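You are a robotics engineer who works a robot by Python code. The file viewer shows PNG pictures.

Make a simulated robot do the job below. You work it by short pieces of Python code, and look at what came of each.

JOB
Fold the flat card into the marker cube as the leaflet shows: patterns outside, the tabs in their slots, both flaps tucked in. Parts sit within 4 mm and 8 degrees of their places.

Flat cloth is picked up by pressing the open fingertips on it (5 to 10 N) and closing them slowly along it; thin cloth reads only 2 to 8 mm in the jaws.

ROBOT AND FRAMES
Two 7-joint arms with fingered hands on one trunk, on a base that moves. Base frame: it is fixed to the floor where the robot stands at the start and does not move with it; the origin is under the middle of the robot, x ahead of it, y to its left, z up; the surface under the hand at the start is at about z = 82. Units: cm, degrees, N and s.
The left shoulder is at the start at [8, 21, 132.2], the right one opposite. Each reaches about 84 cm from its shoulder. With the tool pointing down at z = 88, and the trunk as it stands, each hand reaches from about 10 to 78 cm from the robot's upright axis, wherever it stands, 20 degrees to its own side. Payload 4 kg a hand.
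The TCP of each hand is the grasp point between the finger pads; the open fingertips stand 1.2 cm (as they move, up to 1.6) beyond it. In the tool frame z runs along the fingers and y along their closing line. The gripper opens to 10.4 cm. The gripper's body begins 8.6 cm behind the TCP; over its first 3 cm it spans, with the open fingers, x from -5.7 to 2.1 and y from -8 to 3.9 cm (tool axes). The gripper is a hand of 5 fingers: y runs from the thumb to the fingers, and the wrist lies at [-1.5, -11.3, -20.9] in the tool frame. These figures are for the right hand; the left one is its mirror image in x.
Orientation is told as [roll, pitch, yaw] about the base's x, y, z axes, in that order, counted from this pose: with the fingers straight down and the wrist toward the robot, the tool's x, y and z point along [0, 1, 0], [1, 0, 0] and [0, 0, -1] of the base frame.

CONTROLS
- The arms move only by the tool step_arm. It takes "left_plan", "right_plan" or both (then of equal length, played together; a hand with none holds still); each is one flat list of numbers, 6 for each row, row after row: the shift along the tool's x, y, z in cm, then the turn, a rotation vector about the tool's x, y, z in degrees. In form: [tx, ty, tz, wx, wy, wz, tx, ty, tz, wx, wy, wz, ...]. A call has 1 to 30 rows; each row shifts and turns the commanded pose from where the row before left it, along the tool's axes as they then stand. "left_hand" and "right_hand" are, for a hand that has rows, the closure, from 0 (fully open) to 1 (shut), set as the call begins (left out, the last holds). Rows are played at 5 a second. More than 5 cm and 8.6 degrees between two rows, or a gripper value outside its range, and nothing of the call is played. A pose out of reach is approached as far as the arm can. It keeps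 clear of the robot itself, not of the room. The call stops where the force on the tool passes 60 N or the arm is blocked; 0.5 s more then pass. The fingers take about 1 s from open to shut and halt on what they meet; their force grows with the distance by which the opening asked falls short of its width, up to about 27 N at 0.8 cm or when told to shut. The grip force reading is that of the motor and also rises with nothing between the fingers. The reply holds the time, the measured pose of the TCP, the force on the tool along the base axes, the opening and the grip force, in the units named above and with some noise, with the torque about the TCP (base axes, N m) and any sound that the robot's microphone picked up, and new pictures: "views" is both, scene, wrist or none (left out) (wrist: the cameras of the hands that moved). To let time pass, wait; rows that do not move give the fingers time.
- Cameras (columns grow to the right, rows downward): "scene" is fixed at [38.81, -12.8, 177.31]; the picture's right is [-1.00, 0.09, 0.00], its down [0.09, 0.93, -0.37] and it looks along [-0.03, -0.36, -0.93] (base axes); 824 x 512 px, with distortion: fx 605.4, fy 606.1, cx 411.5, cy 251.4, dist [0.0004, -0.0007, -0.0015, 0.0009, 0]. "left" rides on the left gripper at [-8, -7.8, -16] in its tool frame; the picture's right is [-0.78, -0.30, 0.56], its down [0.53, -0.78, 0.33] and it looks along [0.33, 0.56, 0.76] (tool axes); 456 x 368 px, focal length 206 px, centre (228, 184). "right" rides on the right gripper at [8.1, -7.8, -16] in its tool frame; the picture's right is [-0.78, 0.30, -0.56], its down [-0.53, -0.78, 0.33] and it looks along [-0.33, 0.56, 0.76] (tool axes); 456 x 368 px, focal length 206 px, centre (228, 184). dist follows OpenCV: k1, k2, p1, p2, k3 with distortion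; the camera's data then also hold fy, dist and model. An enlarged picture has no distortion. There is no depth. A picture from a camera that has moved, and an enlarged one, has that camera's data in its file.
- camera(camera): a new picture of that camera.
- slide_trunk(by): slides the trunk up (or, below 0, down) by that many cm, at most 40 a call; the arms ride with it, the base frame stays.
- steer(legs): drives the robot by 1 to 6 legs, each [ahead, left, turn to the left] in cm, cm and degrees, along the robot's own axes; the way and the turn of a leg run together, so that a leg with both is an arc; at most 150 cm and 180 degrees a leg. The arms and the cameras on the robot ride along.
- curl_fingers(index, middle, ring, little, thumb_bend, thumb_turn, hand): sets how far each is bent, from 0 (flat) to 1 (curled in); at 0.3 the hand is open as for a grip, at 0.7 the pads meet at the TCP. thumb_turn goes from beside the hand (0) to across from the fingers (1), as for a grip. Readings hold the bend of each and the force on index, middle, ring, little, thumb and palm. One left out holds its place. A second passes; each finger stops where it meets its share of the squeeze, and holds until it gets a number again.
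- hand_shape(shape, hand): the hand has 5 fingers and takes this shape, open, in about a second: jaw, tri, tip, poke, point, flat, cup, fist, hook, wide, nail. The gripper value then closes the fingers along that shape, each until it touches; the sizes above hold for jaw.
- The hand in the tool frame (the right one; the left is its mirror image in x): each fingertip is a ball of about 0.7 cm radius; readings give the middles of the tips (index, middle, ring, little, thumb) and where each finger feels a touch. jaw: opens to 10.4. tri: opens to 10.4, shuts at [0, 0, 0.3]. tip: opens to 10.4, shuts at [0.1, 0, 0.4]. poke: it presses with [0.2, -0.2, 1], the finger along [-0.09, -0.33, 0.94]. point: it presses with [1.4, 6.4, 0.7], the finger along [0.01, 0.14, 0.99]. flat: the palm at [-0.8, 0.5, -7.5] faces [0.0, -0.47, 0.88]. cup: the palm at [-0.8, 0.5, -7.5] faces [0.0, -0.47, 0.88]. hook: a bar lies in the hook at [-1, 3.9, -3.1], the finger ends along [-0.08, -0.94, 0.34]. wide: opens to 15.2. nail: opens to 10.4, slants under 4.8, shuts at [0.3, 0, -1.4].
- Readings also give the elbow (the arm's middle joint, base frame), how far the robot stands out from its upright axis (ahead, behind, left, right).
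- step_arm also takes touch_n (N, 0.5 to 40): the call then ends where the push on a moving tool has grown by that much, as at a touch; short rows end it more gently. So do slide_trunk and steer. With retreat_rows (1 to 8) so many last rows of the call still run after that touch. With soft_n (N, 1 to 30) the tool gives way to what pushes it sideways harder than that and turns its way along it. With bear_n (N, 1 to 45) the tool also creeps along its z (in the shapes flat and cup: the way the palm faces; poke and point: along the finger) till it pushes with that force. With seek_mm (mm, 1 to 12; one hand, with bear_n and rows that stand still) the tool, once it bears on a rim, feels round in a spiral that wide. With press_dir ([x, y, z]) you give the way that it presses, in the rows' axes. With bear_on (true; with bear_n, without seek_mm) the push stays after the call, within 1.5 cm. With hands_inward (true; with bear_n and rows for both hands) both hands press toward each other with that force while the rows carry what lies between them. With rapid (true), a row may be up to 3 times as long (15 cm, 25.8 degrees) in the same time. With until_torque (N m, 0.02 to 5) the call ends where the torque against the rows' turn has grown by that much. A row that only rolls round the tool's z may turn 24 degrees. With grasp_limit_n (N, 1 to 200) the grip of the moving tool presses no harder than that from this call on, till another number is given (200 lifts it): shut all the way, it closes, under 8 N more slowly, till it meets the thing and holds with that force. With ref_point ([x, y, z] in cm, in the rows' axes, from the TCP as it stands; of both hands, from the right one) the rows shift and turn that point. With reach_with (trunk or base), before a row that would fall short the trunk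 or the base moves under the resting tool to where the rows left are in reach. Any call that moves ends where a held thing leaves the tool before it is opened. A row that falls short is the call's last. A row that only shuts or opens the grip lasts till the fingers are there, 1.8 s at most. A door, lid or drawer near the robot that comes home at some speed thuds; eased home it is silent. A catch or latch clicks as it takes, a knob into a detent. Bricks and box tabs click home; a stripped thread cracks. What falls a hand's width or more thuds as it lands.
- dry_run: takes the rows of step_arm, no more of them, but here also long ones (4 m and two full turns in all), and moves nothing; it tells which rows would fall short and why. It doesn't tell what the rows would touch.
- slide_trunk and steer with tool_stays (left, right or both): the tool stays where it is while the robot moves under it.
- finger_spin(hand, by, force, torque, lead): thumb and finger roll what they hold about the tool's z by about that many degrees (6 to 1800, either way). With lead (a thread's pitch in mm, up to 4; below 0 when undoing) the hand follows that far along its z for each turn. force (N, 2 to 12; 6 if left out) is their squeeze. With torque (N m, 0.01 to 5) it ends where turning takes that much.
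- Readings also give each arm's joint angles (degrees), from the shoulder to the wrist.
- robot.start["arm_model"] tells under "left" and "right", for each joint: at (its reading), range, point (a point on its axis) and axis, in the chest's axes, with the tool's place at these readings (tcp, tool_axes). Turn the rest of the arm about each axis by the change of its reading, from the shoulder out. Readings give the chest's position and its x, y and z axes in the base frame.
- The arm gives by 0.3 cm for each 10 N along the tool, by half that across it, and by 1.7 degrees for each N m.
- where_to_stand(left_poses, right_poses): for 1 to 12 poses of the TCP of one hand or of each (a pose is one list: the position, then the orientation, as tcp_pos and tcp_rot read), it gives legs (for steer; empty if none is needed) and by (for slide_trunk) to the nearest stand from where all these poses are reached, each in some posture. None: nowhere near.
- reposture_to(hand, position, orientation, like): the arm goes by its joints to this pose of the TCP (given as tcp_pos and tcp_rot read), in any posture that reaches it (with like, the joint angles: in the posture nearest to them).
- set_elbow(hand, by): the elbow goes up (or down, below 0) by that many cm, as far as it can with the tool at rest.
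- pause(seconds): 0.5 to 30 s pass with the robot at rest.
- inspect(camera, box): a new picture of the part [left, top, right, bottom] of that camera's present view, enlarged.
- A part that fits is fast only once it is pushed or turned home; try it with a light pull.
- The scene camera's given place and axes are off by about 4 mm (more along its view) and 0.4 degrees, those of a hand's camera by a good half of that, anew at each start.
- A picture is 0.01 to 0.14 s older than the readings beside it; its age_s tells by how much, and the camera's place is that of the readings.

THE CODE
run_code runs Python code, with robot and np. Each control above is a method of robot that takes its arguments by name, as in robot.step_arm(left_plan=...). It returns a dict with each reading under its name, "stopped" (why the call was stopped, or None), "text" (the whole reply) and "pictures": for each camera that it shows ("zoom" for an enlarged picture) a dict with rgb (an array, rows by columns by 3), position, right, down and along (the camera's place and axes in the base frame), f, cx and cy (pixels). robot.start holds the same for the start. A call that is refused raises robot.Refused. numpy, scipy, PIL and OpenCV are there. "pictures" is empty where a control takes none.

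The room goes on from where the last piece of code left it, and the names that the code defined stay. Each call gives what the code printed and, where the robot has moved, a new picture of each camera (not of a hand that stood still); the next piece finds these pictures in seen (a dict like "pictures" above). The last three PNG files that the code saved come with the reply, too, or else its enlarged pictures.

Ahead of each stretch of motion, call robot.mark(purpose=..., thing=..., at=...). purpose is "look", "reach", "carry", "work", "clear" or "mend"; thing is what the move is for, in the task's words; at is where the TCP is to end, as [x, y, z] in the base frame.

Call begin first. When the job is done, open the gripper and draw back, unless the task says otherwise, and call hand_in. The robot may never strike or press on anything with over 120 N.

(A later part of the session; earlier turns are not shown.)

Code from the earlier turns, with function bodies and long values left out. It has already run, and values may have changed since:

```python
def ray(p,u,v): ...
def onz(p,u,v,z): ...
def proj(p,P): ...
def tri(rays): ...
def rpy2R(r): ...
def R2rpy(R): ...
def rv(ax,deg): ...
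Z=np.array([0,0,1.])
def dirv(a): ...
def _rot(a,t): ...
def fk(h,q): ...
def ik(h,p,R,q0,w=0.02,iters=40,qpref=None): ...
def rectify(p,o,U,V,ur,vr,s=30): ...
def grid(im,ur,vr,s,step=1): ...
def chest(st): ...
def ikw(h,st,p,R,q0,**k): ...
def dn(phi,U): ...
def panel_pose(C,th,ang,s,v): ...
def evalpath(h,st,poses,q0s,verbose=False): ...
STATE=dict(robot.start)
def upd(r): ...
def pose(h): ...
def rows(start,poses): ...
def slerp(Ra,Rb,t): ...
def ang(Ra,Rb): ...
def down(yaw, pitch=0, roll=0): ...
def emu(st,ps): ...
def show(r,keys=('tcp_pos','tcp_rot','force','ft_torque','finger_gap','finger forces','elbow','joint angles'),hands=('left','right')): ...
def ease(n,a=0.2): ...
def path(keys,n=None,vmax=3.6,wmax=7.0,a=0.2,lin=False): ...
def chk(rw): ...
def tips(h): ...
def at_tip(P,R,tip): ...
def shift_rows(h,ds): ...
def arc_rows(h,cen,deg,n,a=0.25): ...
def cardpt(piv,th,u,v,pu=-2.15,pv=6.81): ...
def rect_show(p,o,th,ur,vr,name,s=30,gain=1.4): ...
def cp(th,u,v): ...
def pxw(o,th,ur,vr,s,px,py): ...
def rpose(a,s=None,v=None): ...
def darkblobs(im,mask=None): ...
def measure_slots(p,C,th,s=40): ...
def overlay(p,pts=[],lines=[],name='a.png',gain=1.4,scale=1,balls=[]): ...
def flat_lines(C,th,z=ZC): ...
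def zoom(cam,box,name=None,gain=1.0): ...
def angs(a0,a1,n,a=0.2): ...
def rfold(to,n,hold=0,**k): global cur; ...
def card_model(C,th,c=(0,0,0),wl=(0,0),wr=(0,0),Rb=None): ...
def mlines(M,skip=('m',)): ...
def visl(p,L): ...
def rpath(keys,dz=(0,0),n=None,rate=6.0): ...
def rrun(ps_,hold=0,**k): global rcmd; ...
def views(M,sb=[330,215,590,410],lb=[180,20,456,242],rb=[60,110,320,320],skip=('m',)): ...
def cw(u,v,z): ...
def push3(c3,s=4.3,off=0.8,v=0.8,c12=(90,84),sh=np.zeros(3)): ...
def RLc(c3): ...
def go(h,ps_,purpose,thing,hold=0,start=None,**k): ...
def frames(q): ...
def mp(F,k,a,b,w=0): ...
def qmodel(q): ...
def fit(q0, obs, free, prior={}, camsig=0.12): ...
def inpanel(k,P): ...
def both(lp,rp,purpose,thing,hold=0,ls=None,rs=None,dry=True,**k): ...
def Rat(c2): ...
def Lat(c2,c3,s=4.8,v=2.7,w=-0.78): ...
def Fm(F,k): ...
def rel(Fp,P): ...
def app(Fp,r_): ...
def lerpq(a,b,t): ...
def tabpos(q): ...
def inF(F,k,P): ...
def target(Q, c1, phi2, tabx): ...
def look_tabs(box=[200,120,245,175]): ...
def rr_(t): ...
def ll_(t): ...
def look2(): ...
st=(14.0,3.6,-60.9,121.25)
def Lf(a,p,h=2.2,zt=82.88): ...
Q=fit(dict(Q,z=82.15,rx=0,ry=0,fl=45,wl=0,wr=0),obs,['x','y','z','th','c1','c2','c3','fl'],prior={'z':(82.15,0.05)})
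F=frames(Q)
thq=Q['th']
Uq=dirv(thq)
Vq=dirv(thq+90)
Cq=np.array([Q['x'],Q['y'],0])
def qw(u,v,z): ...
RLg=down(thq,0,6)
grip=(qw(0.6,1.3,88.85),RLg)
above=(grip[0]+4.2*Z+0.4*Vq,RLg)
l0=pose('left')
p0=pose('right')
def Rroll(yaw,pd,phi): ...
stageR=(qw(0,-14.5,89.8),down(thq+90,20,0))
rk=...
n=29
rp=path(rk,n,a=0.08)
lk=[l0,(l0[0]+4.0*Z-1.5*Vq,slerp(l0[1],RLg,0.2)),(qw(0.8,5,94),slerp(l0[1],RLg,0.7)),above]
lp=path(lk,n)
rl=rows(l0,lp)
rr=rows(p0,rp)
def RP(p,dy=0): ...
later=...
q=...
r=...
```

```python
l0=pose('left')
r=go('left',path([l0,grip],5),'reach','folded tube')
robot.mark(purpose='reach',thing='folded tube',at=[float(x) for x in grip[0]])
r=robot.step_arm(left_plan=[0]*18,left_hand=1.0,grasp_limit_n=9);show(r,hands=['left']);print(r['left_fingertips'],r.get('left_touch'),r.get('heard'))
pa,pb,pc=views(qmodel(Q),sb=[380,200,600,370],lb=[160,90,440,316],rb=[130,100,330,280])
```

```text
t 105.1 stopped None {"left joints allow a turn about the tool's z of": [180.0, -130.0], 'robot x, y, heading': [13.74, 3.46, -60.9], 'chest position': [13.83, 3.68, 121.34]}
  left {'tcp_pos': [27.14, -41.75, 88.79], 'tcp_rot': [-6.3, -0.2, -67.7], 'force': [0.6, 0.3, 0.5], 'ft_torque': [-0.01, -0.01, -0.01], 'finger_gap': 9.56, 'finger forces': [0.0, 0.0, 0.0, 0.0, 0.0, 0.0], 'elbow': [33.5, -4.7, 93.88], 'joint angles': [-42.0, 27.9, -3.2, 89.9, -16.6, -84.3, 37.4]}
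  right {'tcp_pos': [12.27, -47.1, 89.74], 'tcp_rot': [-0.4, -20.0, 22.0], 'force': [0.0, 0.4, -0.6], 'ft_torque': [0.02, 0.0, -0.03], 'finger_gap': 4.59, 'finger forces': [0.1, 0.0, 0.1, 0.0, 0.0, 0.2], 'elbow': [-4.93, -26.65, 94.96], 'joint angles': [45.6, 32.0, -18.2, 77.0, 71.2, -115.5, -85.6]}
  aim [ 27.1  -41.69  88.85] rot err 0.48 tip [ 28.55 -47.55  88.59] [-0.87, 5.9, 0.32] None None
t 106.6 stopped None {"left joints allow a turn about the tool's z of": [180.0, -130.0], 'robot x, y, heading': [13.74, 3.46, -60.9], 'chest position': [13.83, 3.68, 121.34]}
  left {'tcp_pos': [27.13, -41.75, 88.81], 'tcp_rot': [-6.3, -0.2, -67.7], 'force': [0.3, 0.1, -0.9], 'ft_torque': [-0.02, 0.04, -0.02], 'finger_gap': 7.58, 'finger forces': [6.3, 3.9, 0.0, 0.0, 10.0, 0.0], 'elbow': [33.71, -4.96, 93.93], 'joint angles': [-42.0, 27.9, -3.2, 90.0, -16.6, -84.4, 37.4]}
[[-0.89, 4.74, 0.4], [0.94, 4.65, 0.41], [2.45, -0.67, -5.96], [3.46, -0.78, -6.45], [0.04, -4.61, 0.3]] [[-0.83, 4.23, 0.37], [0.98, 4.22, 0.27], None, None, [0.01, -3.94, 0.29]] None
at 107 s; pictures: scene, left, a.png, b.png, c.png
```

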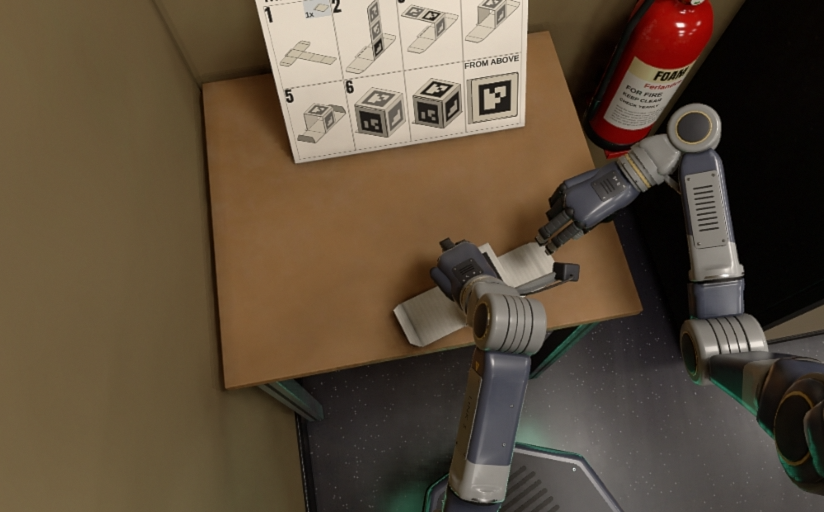

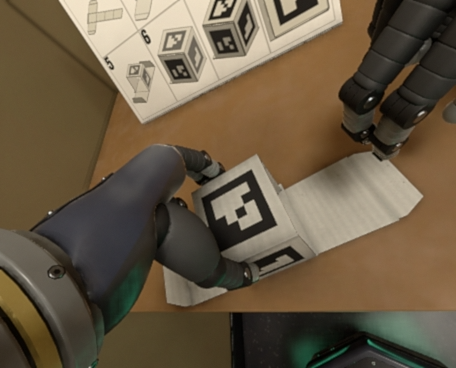

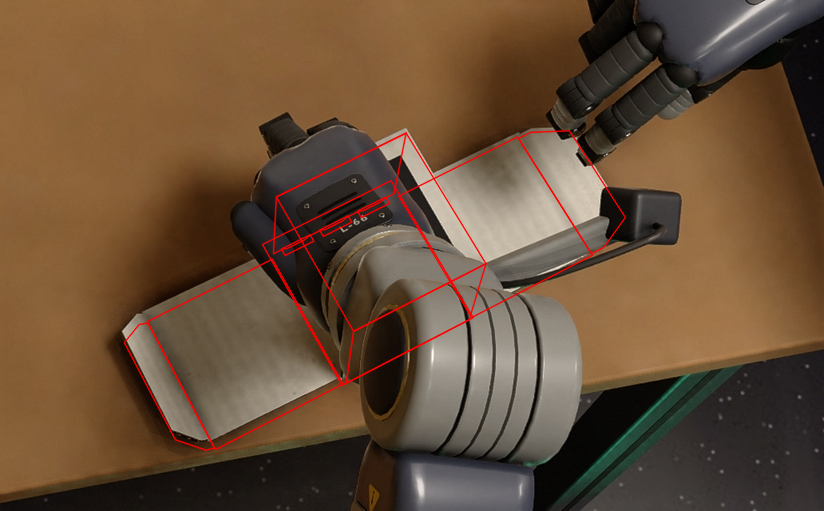

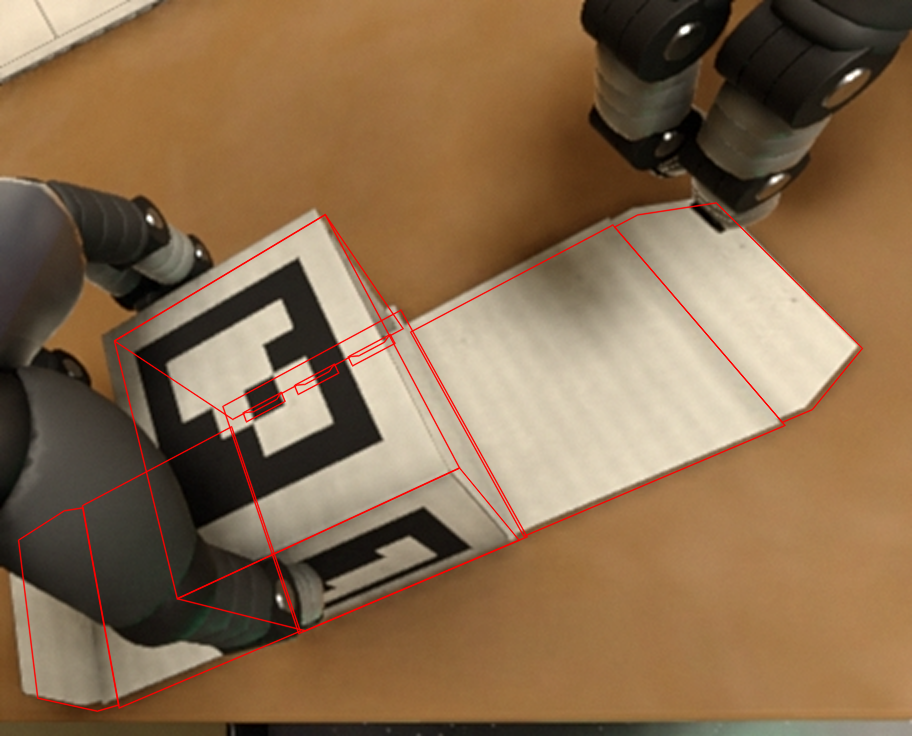

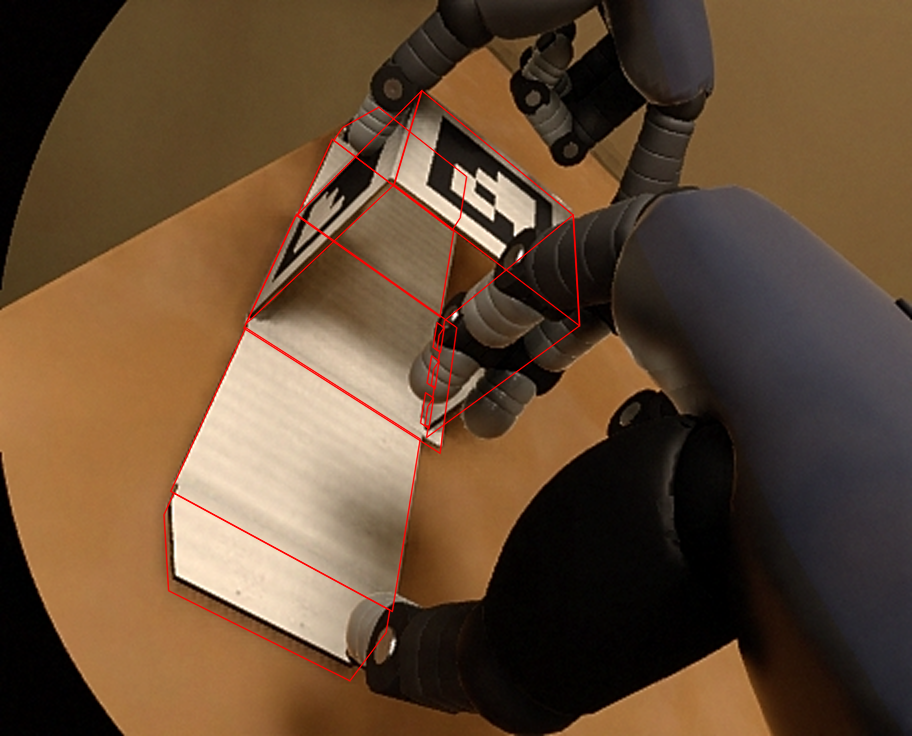

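```python
Cq=Cq+0.15*Uq
l0=pose('left');p0=pose('right');Lgrip=l0
lp=path([l0,(l0[0]+2.45*Z,l0[1])],6)
rp=path([p0,(qw(0.1,-14.1,87.0),slerp(p0[1],RP(30),0.6)),(qw(0.1,-13.55,84.82),RP(30))],6)
r=both(lp,rp,'reach','right flap',ls=l0,rs=p0)
print(tips('right')[[0,1,4]])
pa,pb,pc=views(qmodel(dict(Q,z=Q['z']+2.45,x=Cq[0],y=Cq[1])),sb=[380,200,600,370],lb=[160,90,440,316],rb=[130,100,330,280])
```

```text
(6, np.float64(0.48), np.float64(0.0)) (6, np.float64(1.04), np.float64(2.02))
t 108.3 stopped None {"left joints allow a turn about the tool's z of": [190.0, -140.0], "right joints allow a turn about the tool's z of": [170.0, -90.0], 'robot x, y, heading': [13.74, 3.46, -60.9], 'chest position': [14.02, 3.6, 121.31]}
  left {'tcp_pos': [27.04, -41.7, 91.38], 'tcp_rot': [-6.3, -0.2, -67.7], 'force': [0.2, 0.3, 0.4], 'ft_torque': [0.01, 0.0, -0.02], 'finger_gap': 7.59, 'finger forces': [5.6, 4.1, 0.0, 0.1, 9.7, 0.1], 'elbow': [33.21, -5.98, 94.37], 'joint angles': [-42.0, 30.3, -3.2, 91.8, -16.4, -88.5, 36.2]}
  right {'tcp_pos': [13.31, -46.89, 84.72], 'tcp_rot': [0.4, -29.7, 21.8], 'force': [0.8, -0.4, 0.4], 'ft_torque': [-0.01, 0.01, -0.01], 'finger_gap': 4.57, 'finger forces': [0.0, 0.0, 0.0, 0.0, 0.3, 0.0], 'elbow': [-6.58, -25.96, 94.62], 'joint angles': [50.2, 30.7, -25.5, 63.8, 78.6, -109.5, -96.4]}
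  L err [-0.09  0.05  0.12] R err [ 0.12  0.03 -0.1 ] [[-0.92, 4.25, 0.27], [0.9, 4.23, 0.28], None, None, [0.0, -4.06, 0.28]] None None
[[ 15.62 -44.97  85.92]
 [ 16.2  -46.67  85.87]
 [ 10.92 -47.78  82.94]]
at 108 s; pictures: scene, right, left, a.png, b.png, c.png
```

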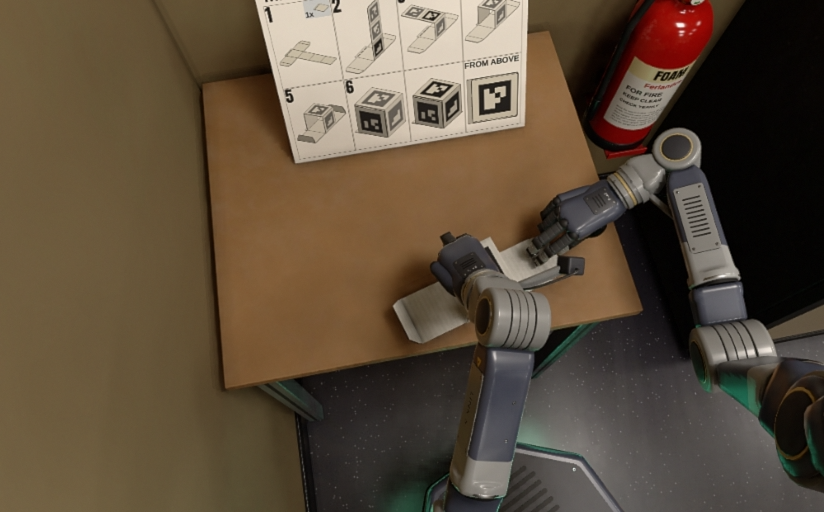

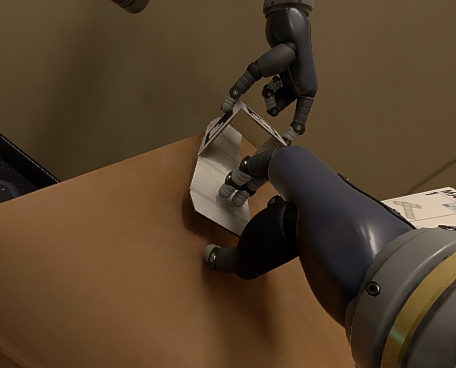

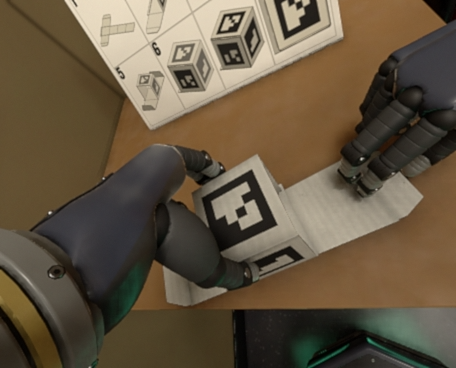

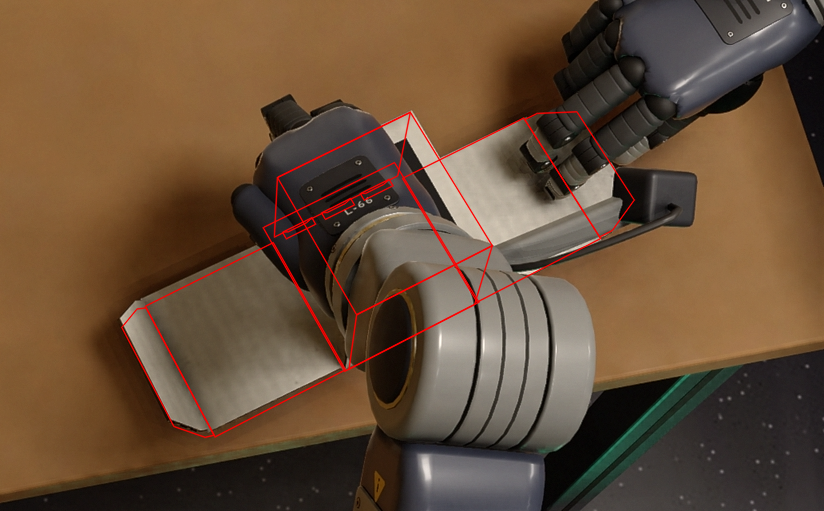

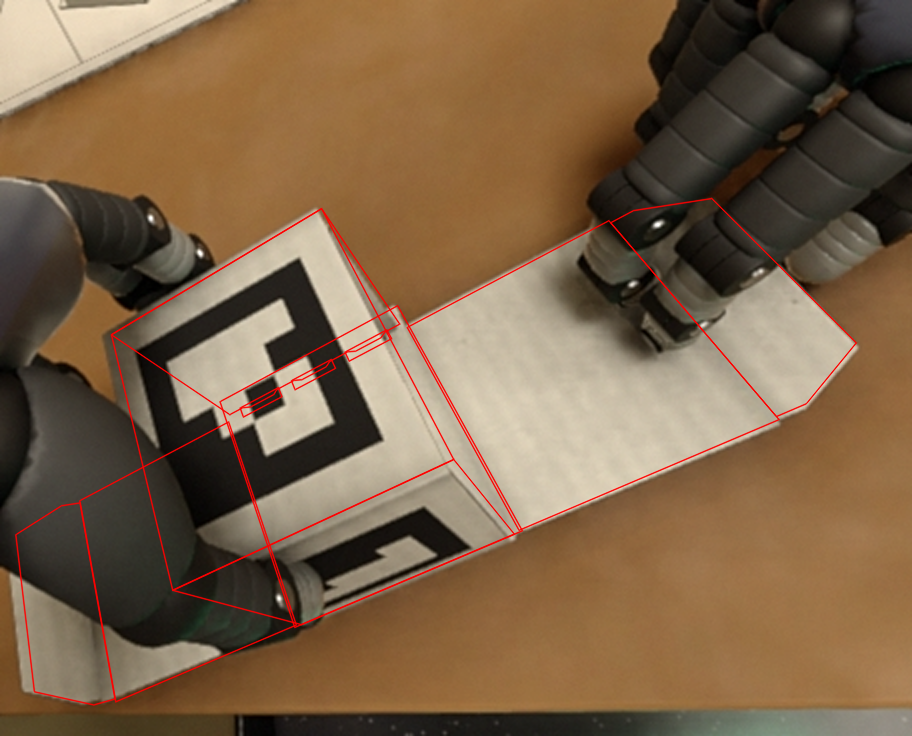

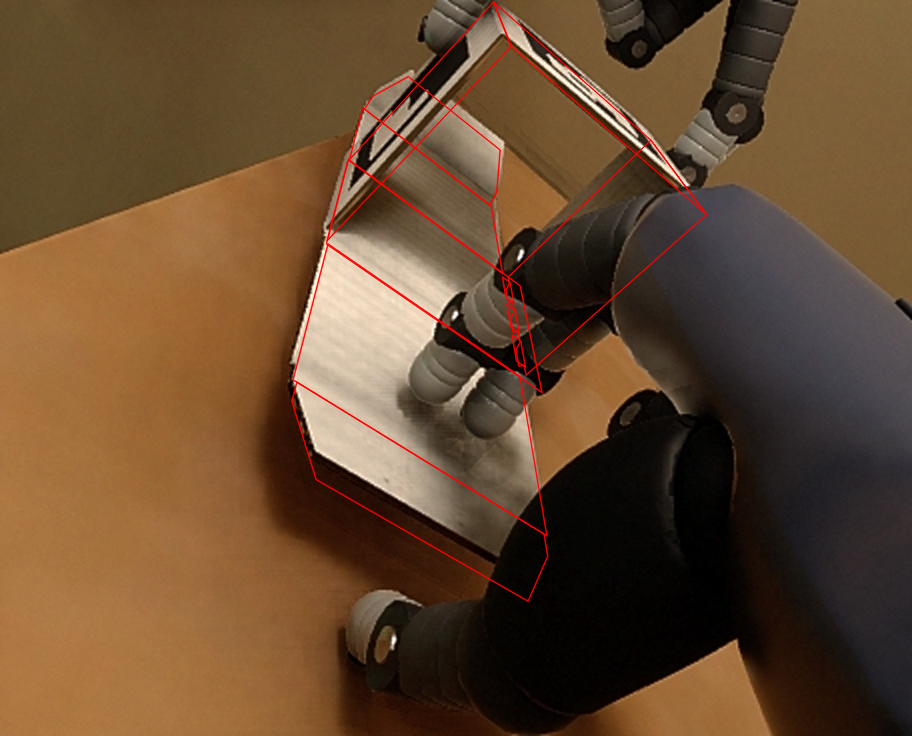

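```python
l0=pose('left');p0=pose('right')
def Rf(a,p,h=2.2,zt=82.93): return qw(0.1,-11.72-a,zt+h*np.sin(np.radians(p))+0.35*np.cos(np.radians(p))),RP(p)
rp=[(qw(0.1,-13.1,84.72),RP(30)),(qw(0.1,-12.4,84.55),RP(30)),Rf(0,30)]+[Rf(a,p) for a,p in[(-0.2,29),(-0.25,26),(-0.25,22),(-0.2,17),(-0.1,12),(-0.05,8),(0,5)]]
lp=[(l0[0]-Z*2.6*t,l0[1]) for t in(0,0,0.1,0.32,0.56,0.78,0.93,1,1,1)]
r=both(lp,rp,'work','right flap',hold=1,right_hand=0.72)
print(tips('right')[[0,1,4]],r['right_fingertips'],r.get('right_touch'))
pa,pb,pc=views(None,sb=[380,200,600,370],lb=[160,90,440,316],rb=[130,100,330,280])
```

```text
(11, np.float64(0.62), np.float64(0.0)) (11, np.float64(0.72), np.float64(5.0))
t 111.0 stopped None {"left joints allow a turn about the tool's z of": [180.0, -130.0], "right joints allow a turn about the tool's z of": [160.0, -120.0], 'robot x, y, heading': [13.74, 3.46, -60.9], 'chest position': [14.01, 3.66, 121.2]}
  left {'tcp_pos': [27.04, -41.68, 88.72], 'tcp_rot': [-6.4, -0.3, -67.5], 'force': [0.6, 0.0, 1.6], 'ft_torque': [0.04, 0.01, -0.04], 'finger_gap': 7.51, 'finger forces': [5.8, 4.1, 0.0, 0.0, 9.9, 0.1], 'elbow': [33.74, -5.03, 93.73], 'joint angles': [-41.9, 27.8, -3.3, 90.0, -16.5, -84.3, 37.3]}
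  right {'tcp_pos': [14.82, -46.13, 83.58], 'tcp_rot': [-0.1, -5.2, 22.1], 'force': [0.0, 0.1, 1.3], 'ft_torque': [-0.02, -0.06, -0.03], 'finger_gap': 2.59, 'finger forces': [0.8, 1.3, 0.0, 0.0, 1.4, 0.1], 'elbow': [-5.73, -25.16, 94.27], 'joint angles': [48.2, 28.6, -35.1, 81.1, 60.2, -104.0, -84.0]}
  L err [ 0.    0.02 -0.06] R err [-0.07  0.11  0.11] [[-0.86, 4.21, 0.31], [0.94, 4.18, 0.38], None, None, [-0.01, -3.98, 0.3]] None None
[[ 16.38 -44.67  83.39]
 [ 17.03 -46.13  83.44]
 [ 12.97 -46.93  83.11]] [[0.77, 1.97, 0.37], [-0.83, 2.03, 0.33], [-2.5, -0.72, -5.68], [-3.64, -0.88, -6.46], [-0.05, -2.05, 0.29]] [[1.3, 2.1, 1.22], [-1.23, 1.85, 1.2], None, None, [0.03, -1.78, -0.9]]
at 111 s; pictures: scene, right, left, a.png, b.png, c.png
```

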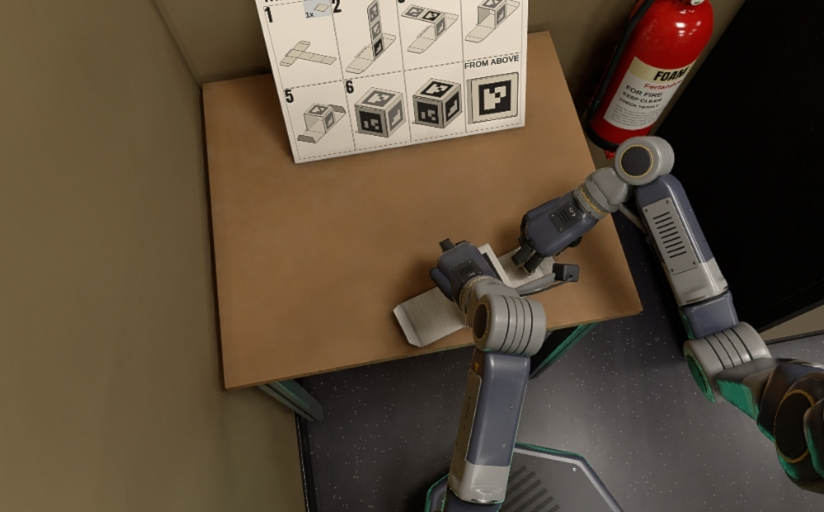

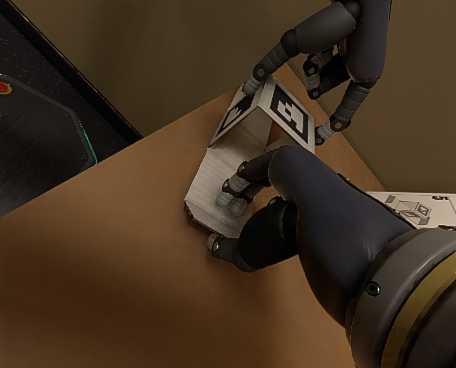

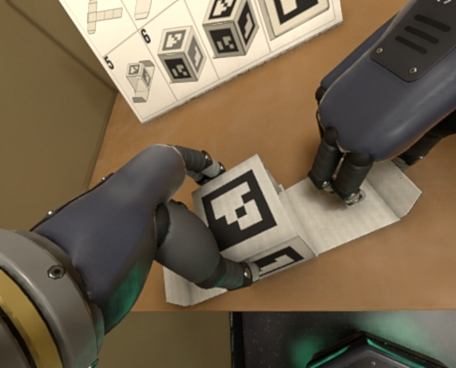

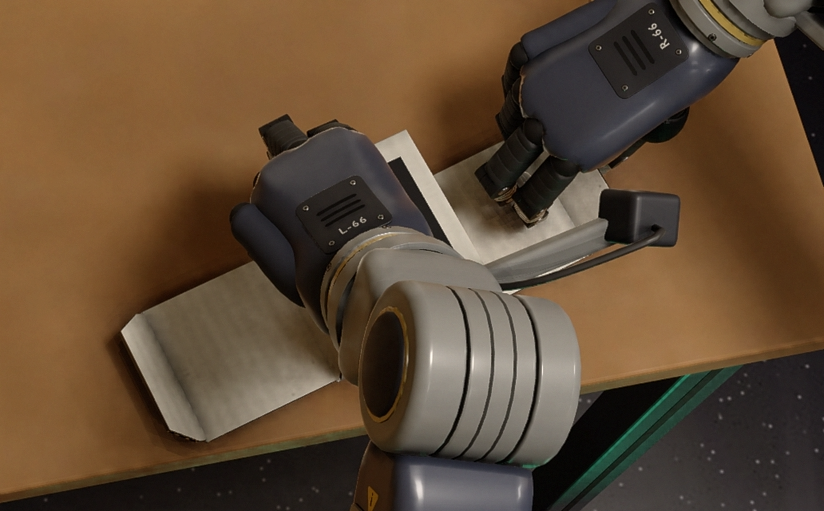

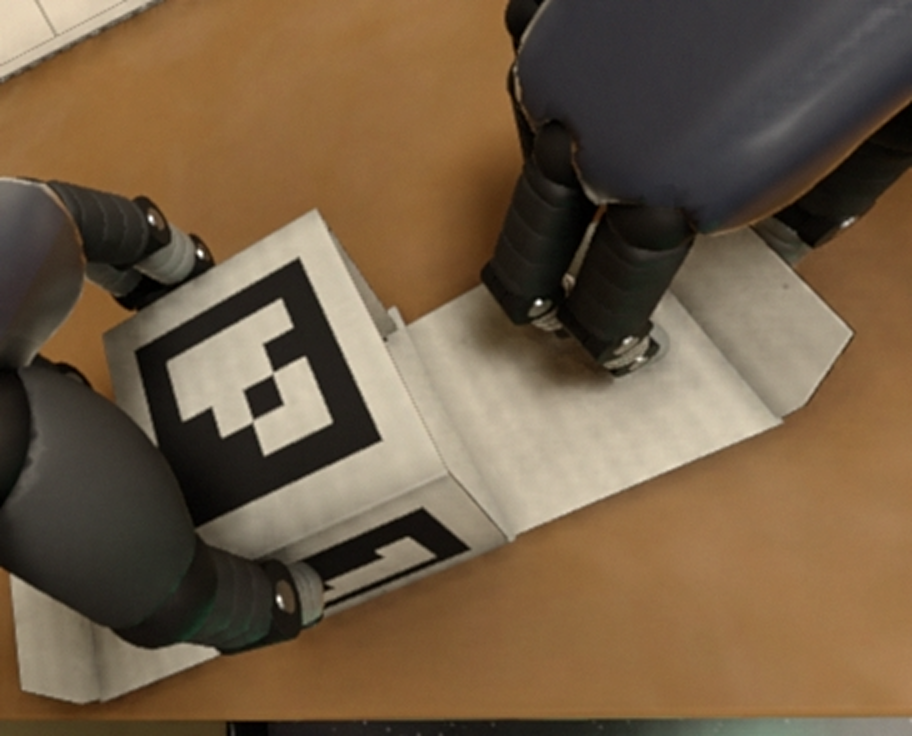

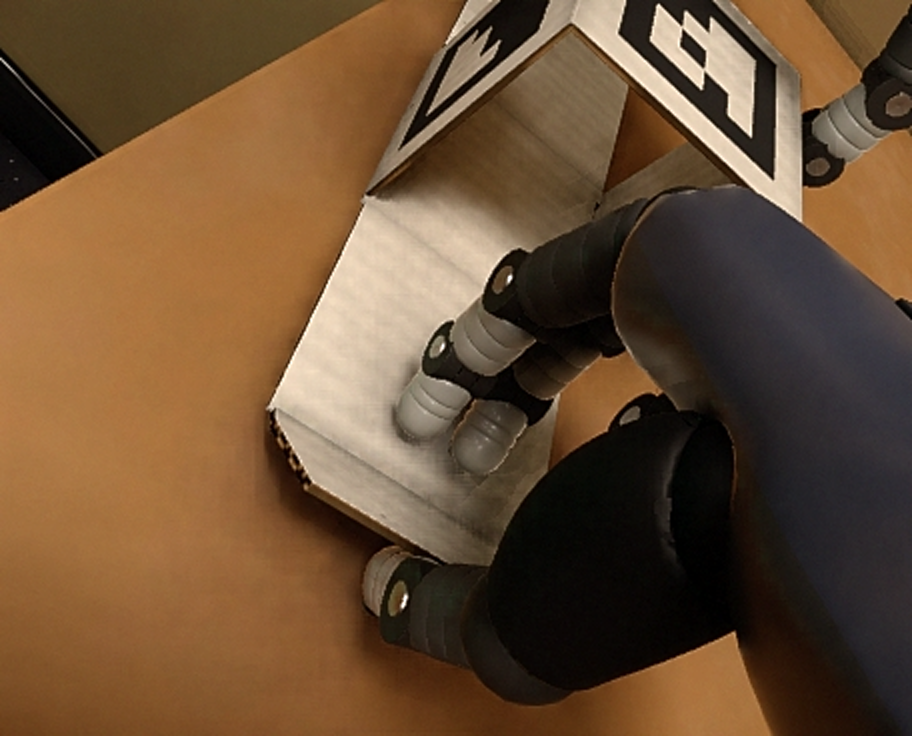

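```python
l0=pose('left');p0=pose('right')
n=8
rp=path([p0,(qw(0.1,-11.72+0.42,83.7),RP(-16))],n,a=0.1)
lp=[(l0[0]-0.2*Z*min(1,3*t)-0.55*Uq*np.clip((t-0.2)/0.8,0,1),l0[1]) for t in np.linspace(1/n,1,n)]
rl=rows(l0,lp)+[0]*12;rr=rows(p0,rp)+[0]*12
robot.mark(purpose='work',thing='right flap',at=[float(x) for x in rp[-1][0]])
r=robot.step_arm(left_plan=rl,right_plan=rr,right_hand=1.0,grasp_limit_n=10);show(r)
print(tips('right')[[0,1,4]],r['right_fingertips'],r.get('right_touch'),r.get('left_mean force'),r.get('right_mean force'))
pa,pb,pc=views(None,sb=[380,200,600,370],lb=[160,90,440,316],rb=[130,60,370,280])
```

```text
t 113.5 stopped None {"left joints allow a turn about the tool's z of": [200.0, -140.0], "right joints allow a turn about the tool's z of": [110.0, -120.0], 'robot x, y, heading': [13.74, 3.46, -60.9], 'chest position': [14.02, 3.66, 121.2]}
  left {'tcp_pos': [27.05, -41.25, 88.67], 'tcp_rot': [-6.6, -0.4, -67.1], 'force': [2.2, -2.0, 4.6], 'ft_torque': [0.08, 0.04, 0.15], 'finger_gap': 7.52, 'finger forces': [7.8, 5.1, 0.0, 0.1, 10.4, 0.0], 'elbow': [33.86, -4.46, 93.71], 'joint angles': [-42.2, 27.0, -3.4, 91.0, -16.9, -84.6, 38.1]}
  right {'tcp_pos': [15.04, -46.23, 83.67], 'tcp_rot': [-0.2, 15.9, 21.8], 'force': [-1.2, 0.4, 0.6], 'ft_torque': [0.0, 0.01, 0.02], 'finger_gap': 0.96, 'finger forces': [1.2, 2.4, 0.0, 0.0, 4.6, 0.0], 'elbow': [-4.78, -26.66, 94.85], 'joint angles': [42.1, 31.1, -43.1, 88.4, 43.3, -104.8, -71.5]}
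[[ 15.41 -45.15  83.23]
 [ 16.15 -46.8   83.09]
 [ 14.44 -46.33  83.74]] [[0.86, 0.84, 0.22], [-0.94, 0.95, 0.34], [-2.49, -0.44, -6.54], [-3.73, -0.64, -7.1], [0.13, -0.59, 0.1]] [[0.7, 0.44, 0.48], [-0.96, 0.31, 0.35], None, None, [0.06, 0.03, 0.06]] [2.94, -1.37, 4.89] [-1.66, 0.4, 0.72]
at 113 s; pictures: scene, right, left, a.png, b.png, c.png
```

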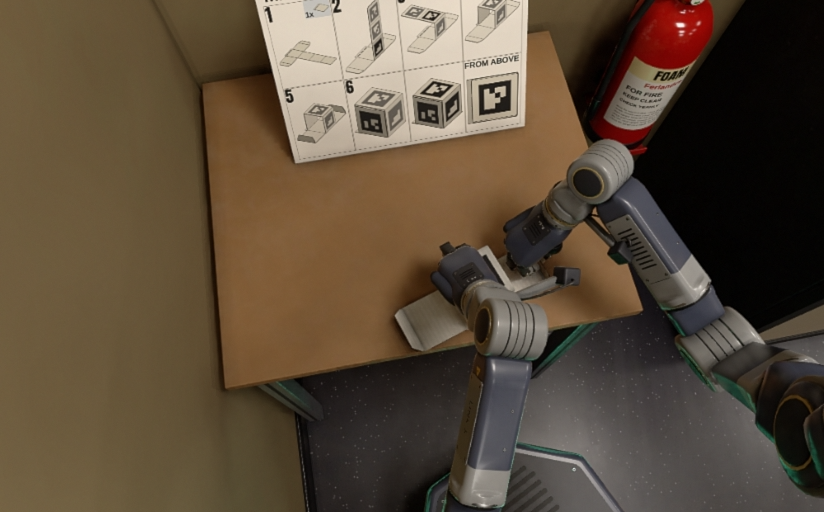

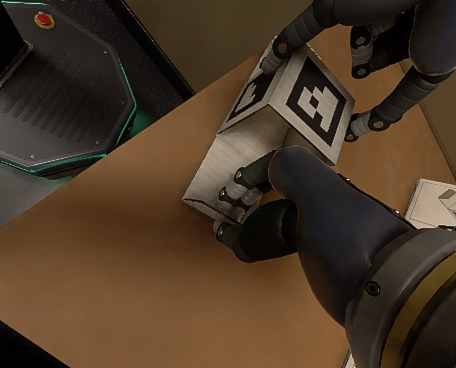

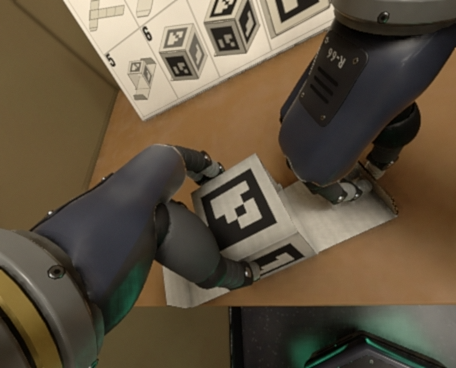

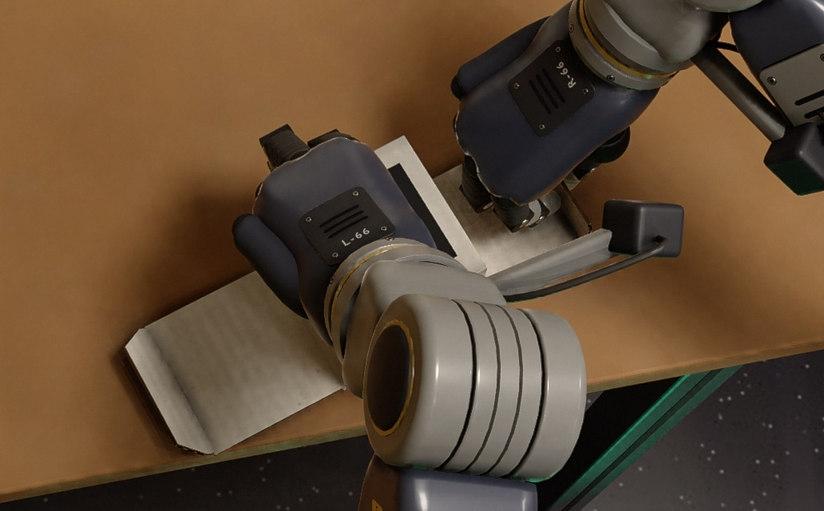

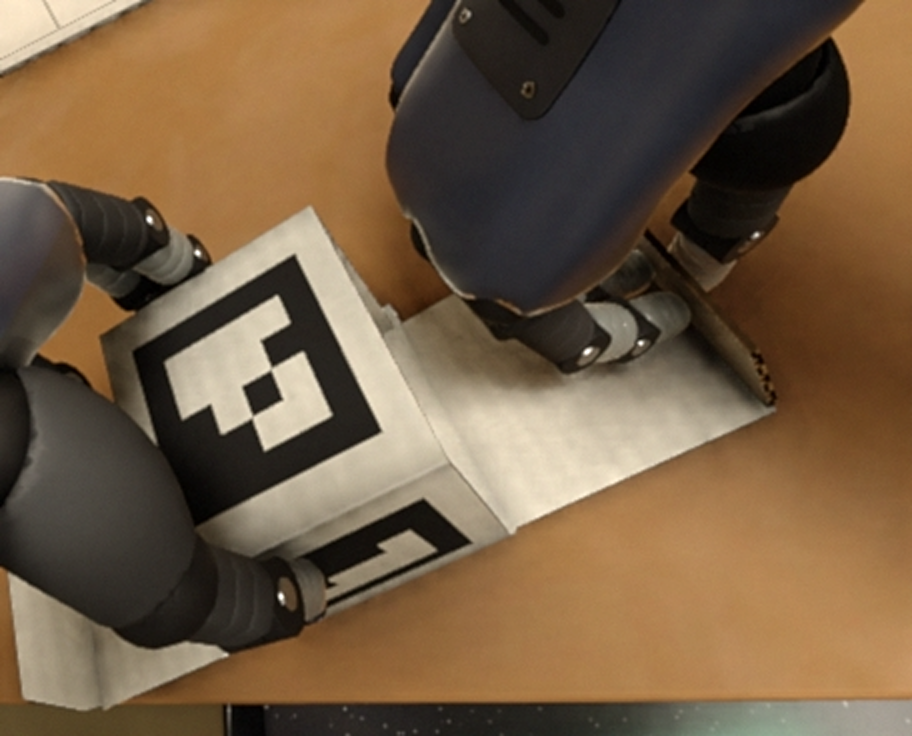

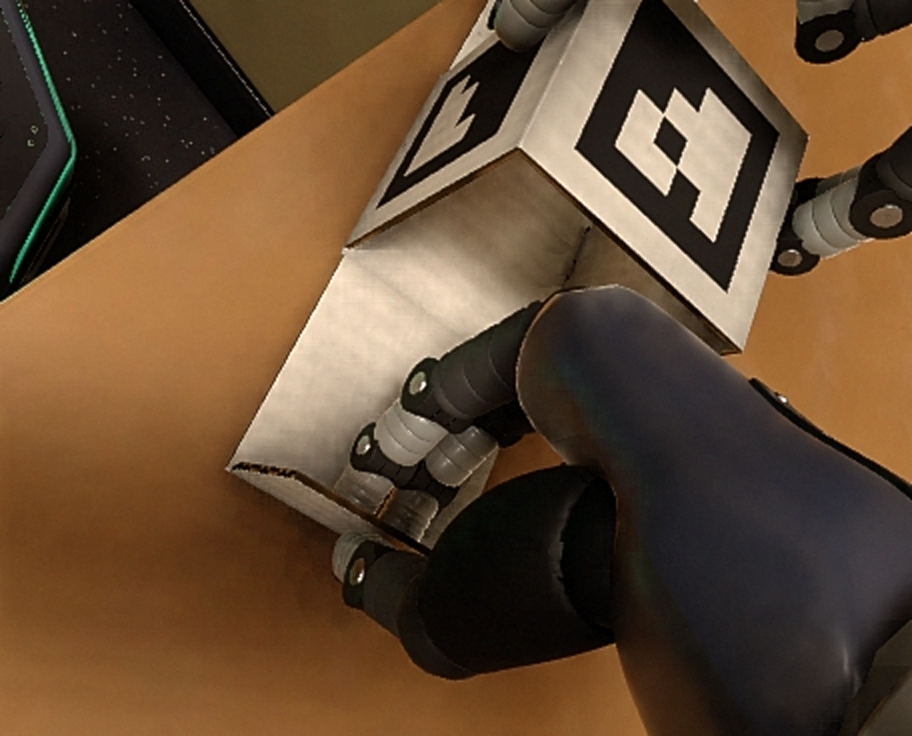

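```python
import inspect as _i
print(Q)
print(pose('left'), pose('right'))
views(None,[380,200,600,370],[160,90,440,316],[130,60,370,280])
```

```text
{'x': np.float64(25.666164672370066), 'y': np.float64(-41.62183976317179), 'z': np.float64(82.12138692180287), 'th': np.float64(-68.02208086492345), 'rx': 0, 'ry': 0, 'c1': np.float64(94.86709094024101), 'c2': np.float64(85.29415314870147), 'c3': np.float64(93.5073694096076), 'wl': 0, 'fl': np.float64(48.65261383006274), 'wr': 0, 'fr': 0}
(array([ 27.05, -41.25,  88.67]), array([[ 0.92,  0.39, -0.1 ],
       [ 0.39, -0.92, -0.05],
       [-0.11,  0.01, -0.99]])) (array([ 15.04, -46.23,  83.67]), array([[-0.37,  0.89, -0.25],
       [ 0.93,  0.36, -0.1 ],
       [-0.  , -0.27, -0.96]]))
at 113 s; pictures: a.png, b.png, c.png
```

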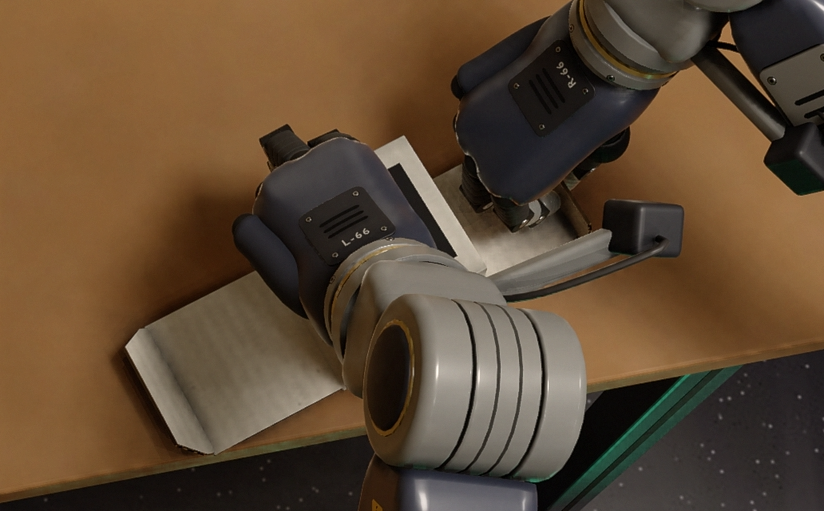

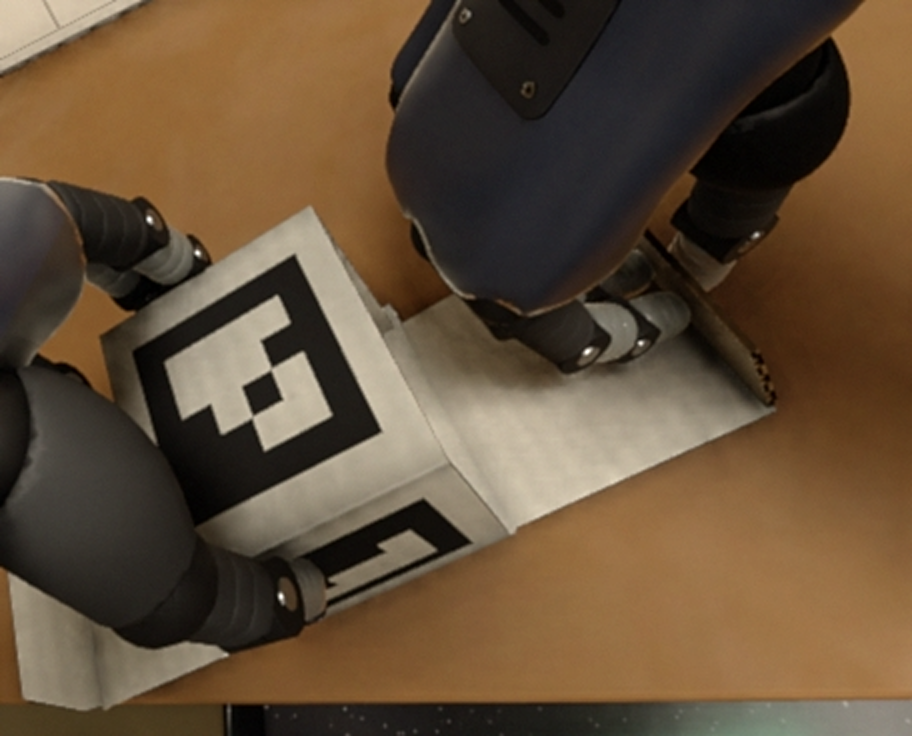

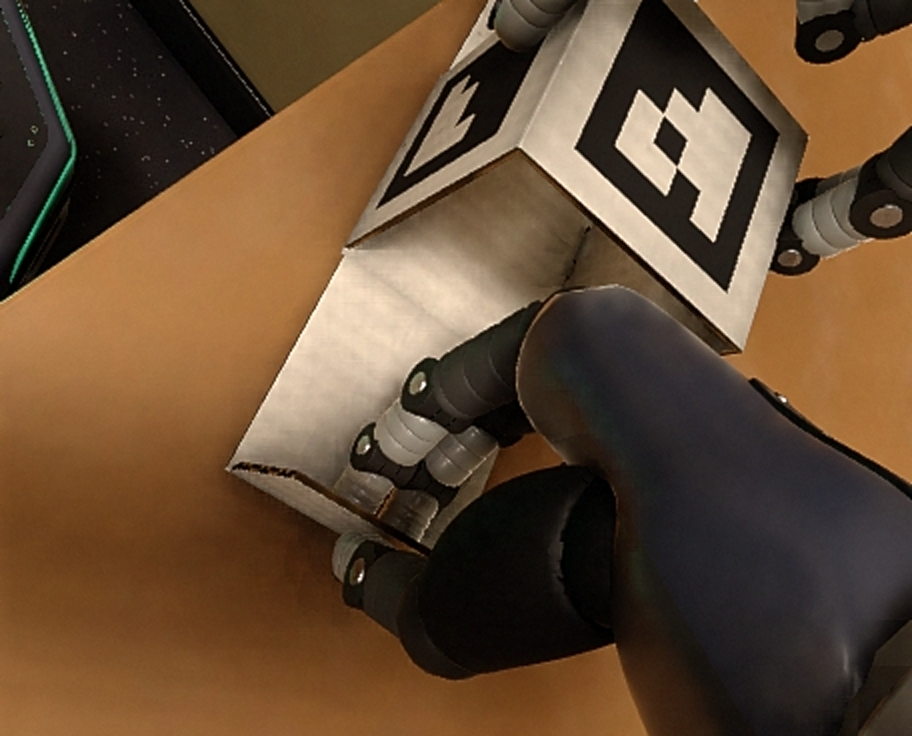

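```python
pa,pb,pc=views(None,[380,200,600,370],[160,90,440,316],[130,60,370,280])
oL=[('p2',6.8,-2.8,-0.1,296,255),('p2',1.2,-2.8,-0.1,380,432),('p2',6.8,2.8,-0.1,133,350),('p1',6.8,-2.8,-0.1,424,498),('p1',1.2,-2.8,-0.1,471,542),('wr',0,-3.95,0.1,512,531),('wr',0,3.95,0.1,401,322),('wr',7.72,-3.95,0,775,409),('wl',7.72,-3.95,0.1,104,707)]
oR=[('p2',1.2,-2.8,-0.1,576,150),('p2',6.8,-2.8,-0.1,728,293),('p2',6.8,2.8,-0.1,780,134),('p1',1.2,-2.8,-0.1,378,208),('p1',6.8,-2.8,-0.1,501,147),('p1',1.2,2.8,-0.1,446,81),('wr',0,-3.95,0.1,344,250),('wr',7.72,-3.95,0,226,469)]
oS=[('p2',6.8,-2.8,-0.1,400,163),('wl',7.72,-3.95,0.1,216,454),('wl',7.72,3.95,0.1,141,329),('fl',2.8,2.92,0.1,125,347),('fl',2.8,-2.92,0.1,180,446)]
q0=dict(Q);q0['fr']=95
Q2=fit(q0,[(pa,1,oS),(pb,2,oL),(pc,2,oR)],['x','y','z','th','rx','ry','c1','c2','wr','wl','fl'],{'z':(82.15,0.1),'rx':(0,2),'ry':(0,2),'wl':(0,2),'wr':(0,2)})
Q2['c3']=Q2['c1']
pa,pb,pc=views(qmodel(Q2),[380,200,600,370],[160,90,440,316],[130,60,370,280])
r=robot.camera(camera='scene');print(r['text'][:1500])
```

```text
{'x': 25.84, 'y': -41.29, 'z': 82.23, 'th': -67.01, 'rx': 0.24, 'ry': -0.26, 'c1': 94.6, 'c2': 85.78, 'wr': 3.33, 'wl': 0.46, 'fl': 51.1}
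res [0.09, 0.08, 0.22, 0.05, 0.09, 0.03, 0.06, 0.02, 0.06, 0.01, 0.07, 0.14, 0.05, 0.04, 0.02, 0.02, 0.04, 0.1, 0.29, 0.09, 0.1, 0.02] cam [ 0.02  0.07 -0.11  0.02  0.04 -0.12 -0.04 -0.13  0.11]
taken
at 113 s; pictures: a.png, b.png, c.png
```

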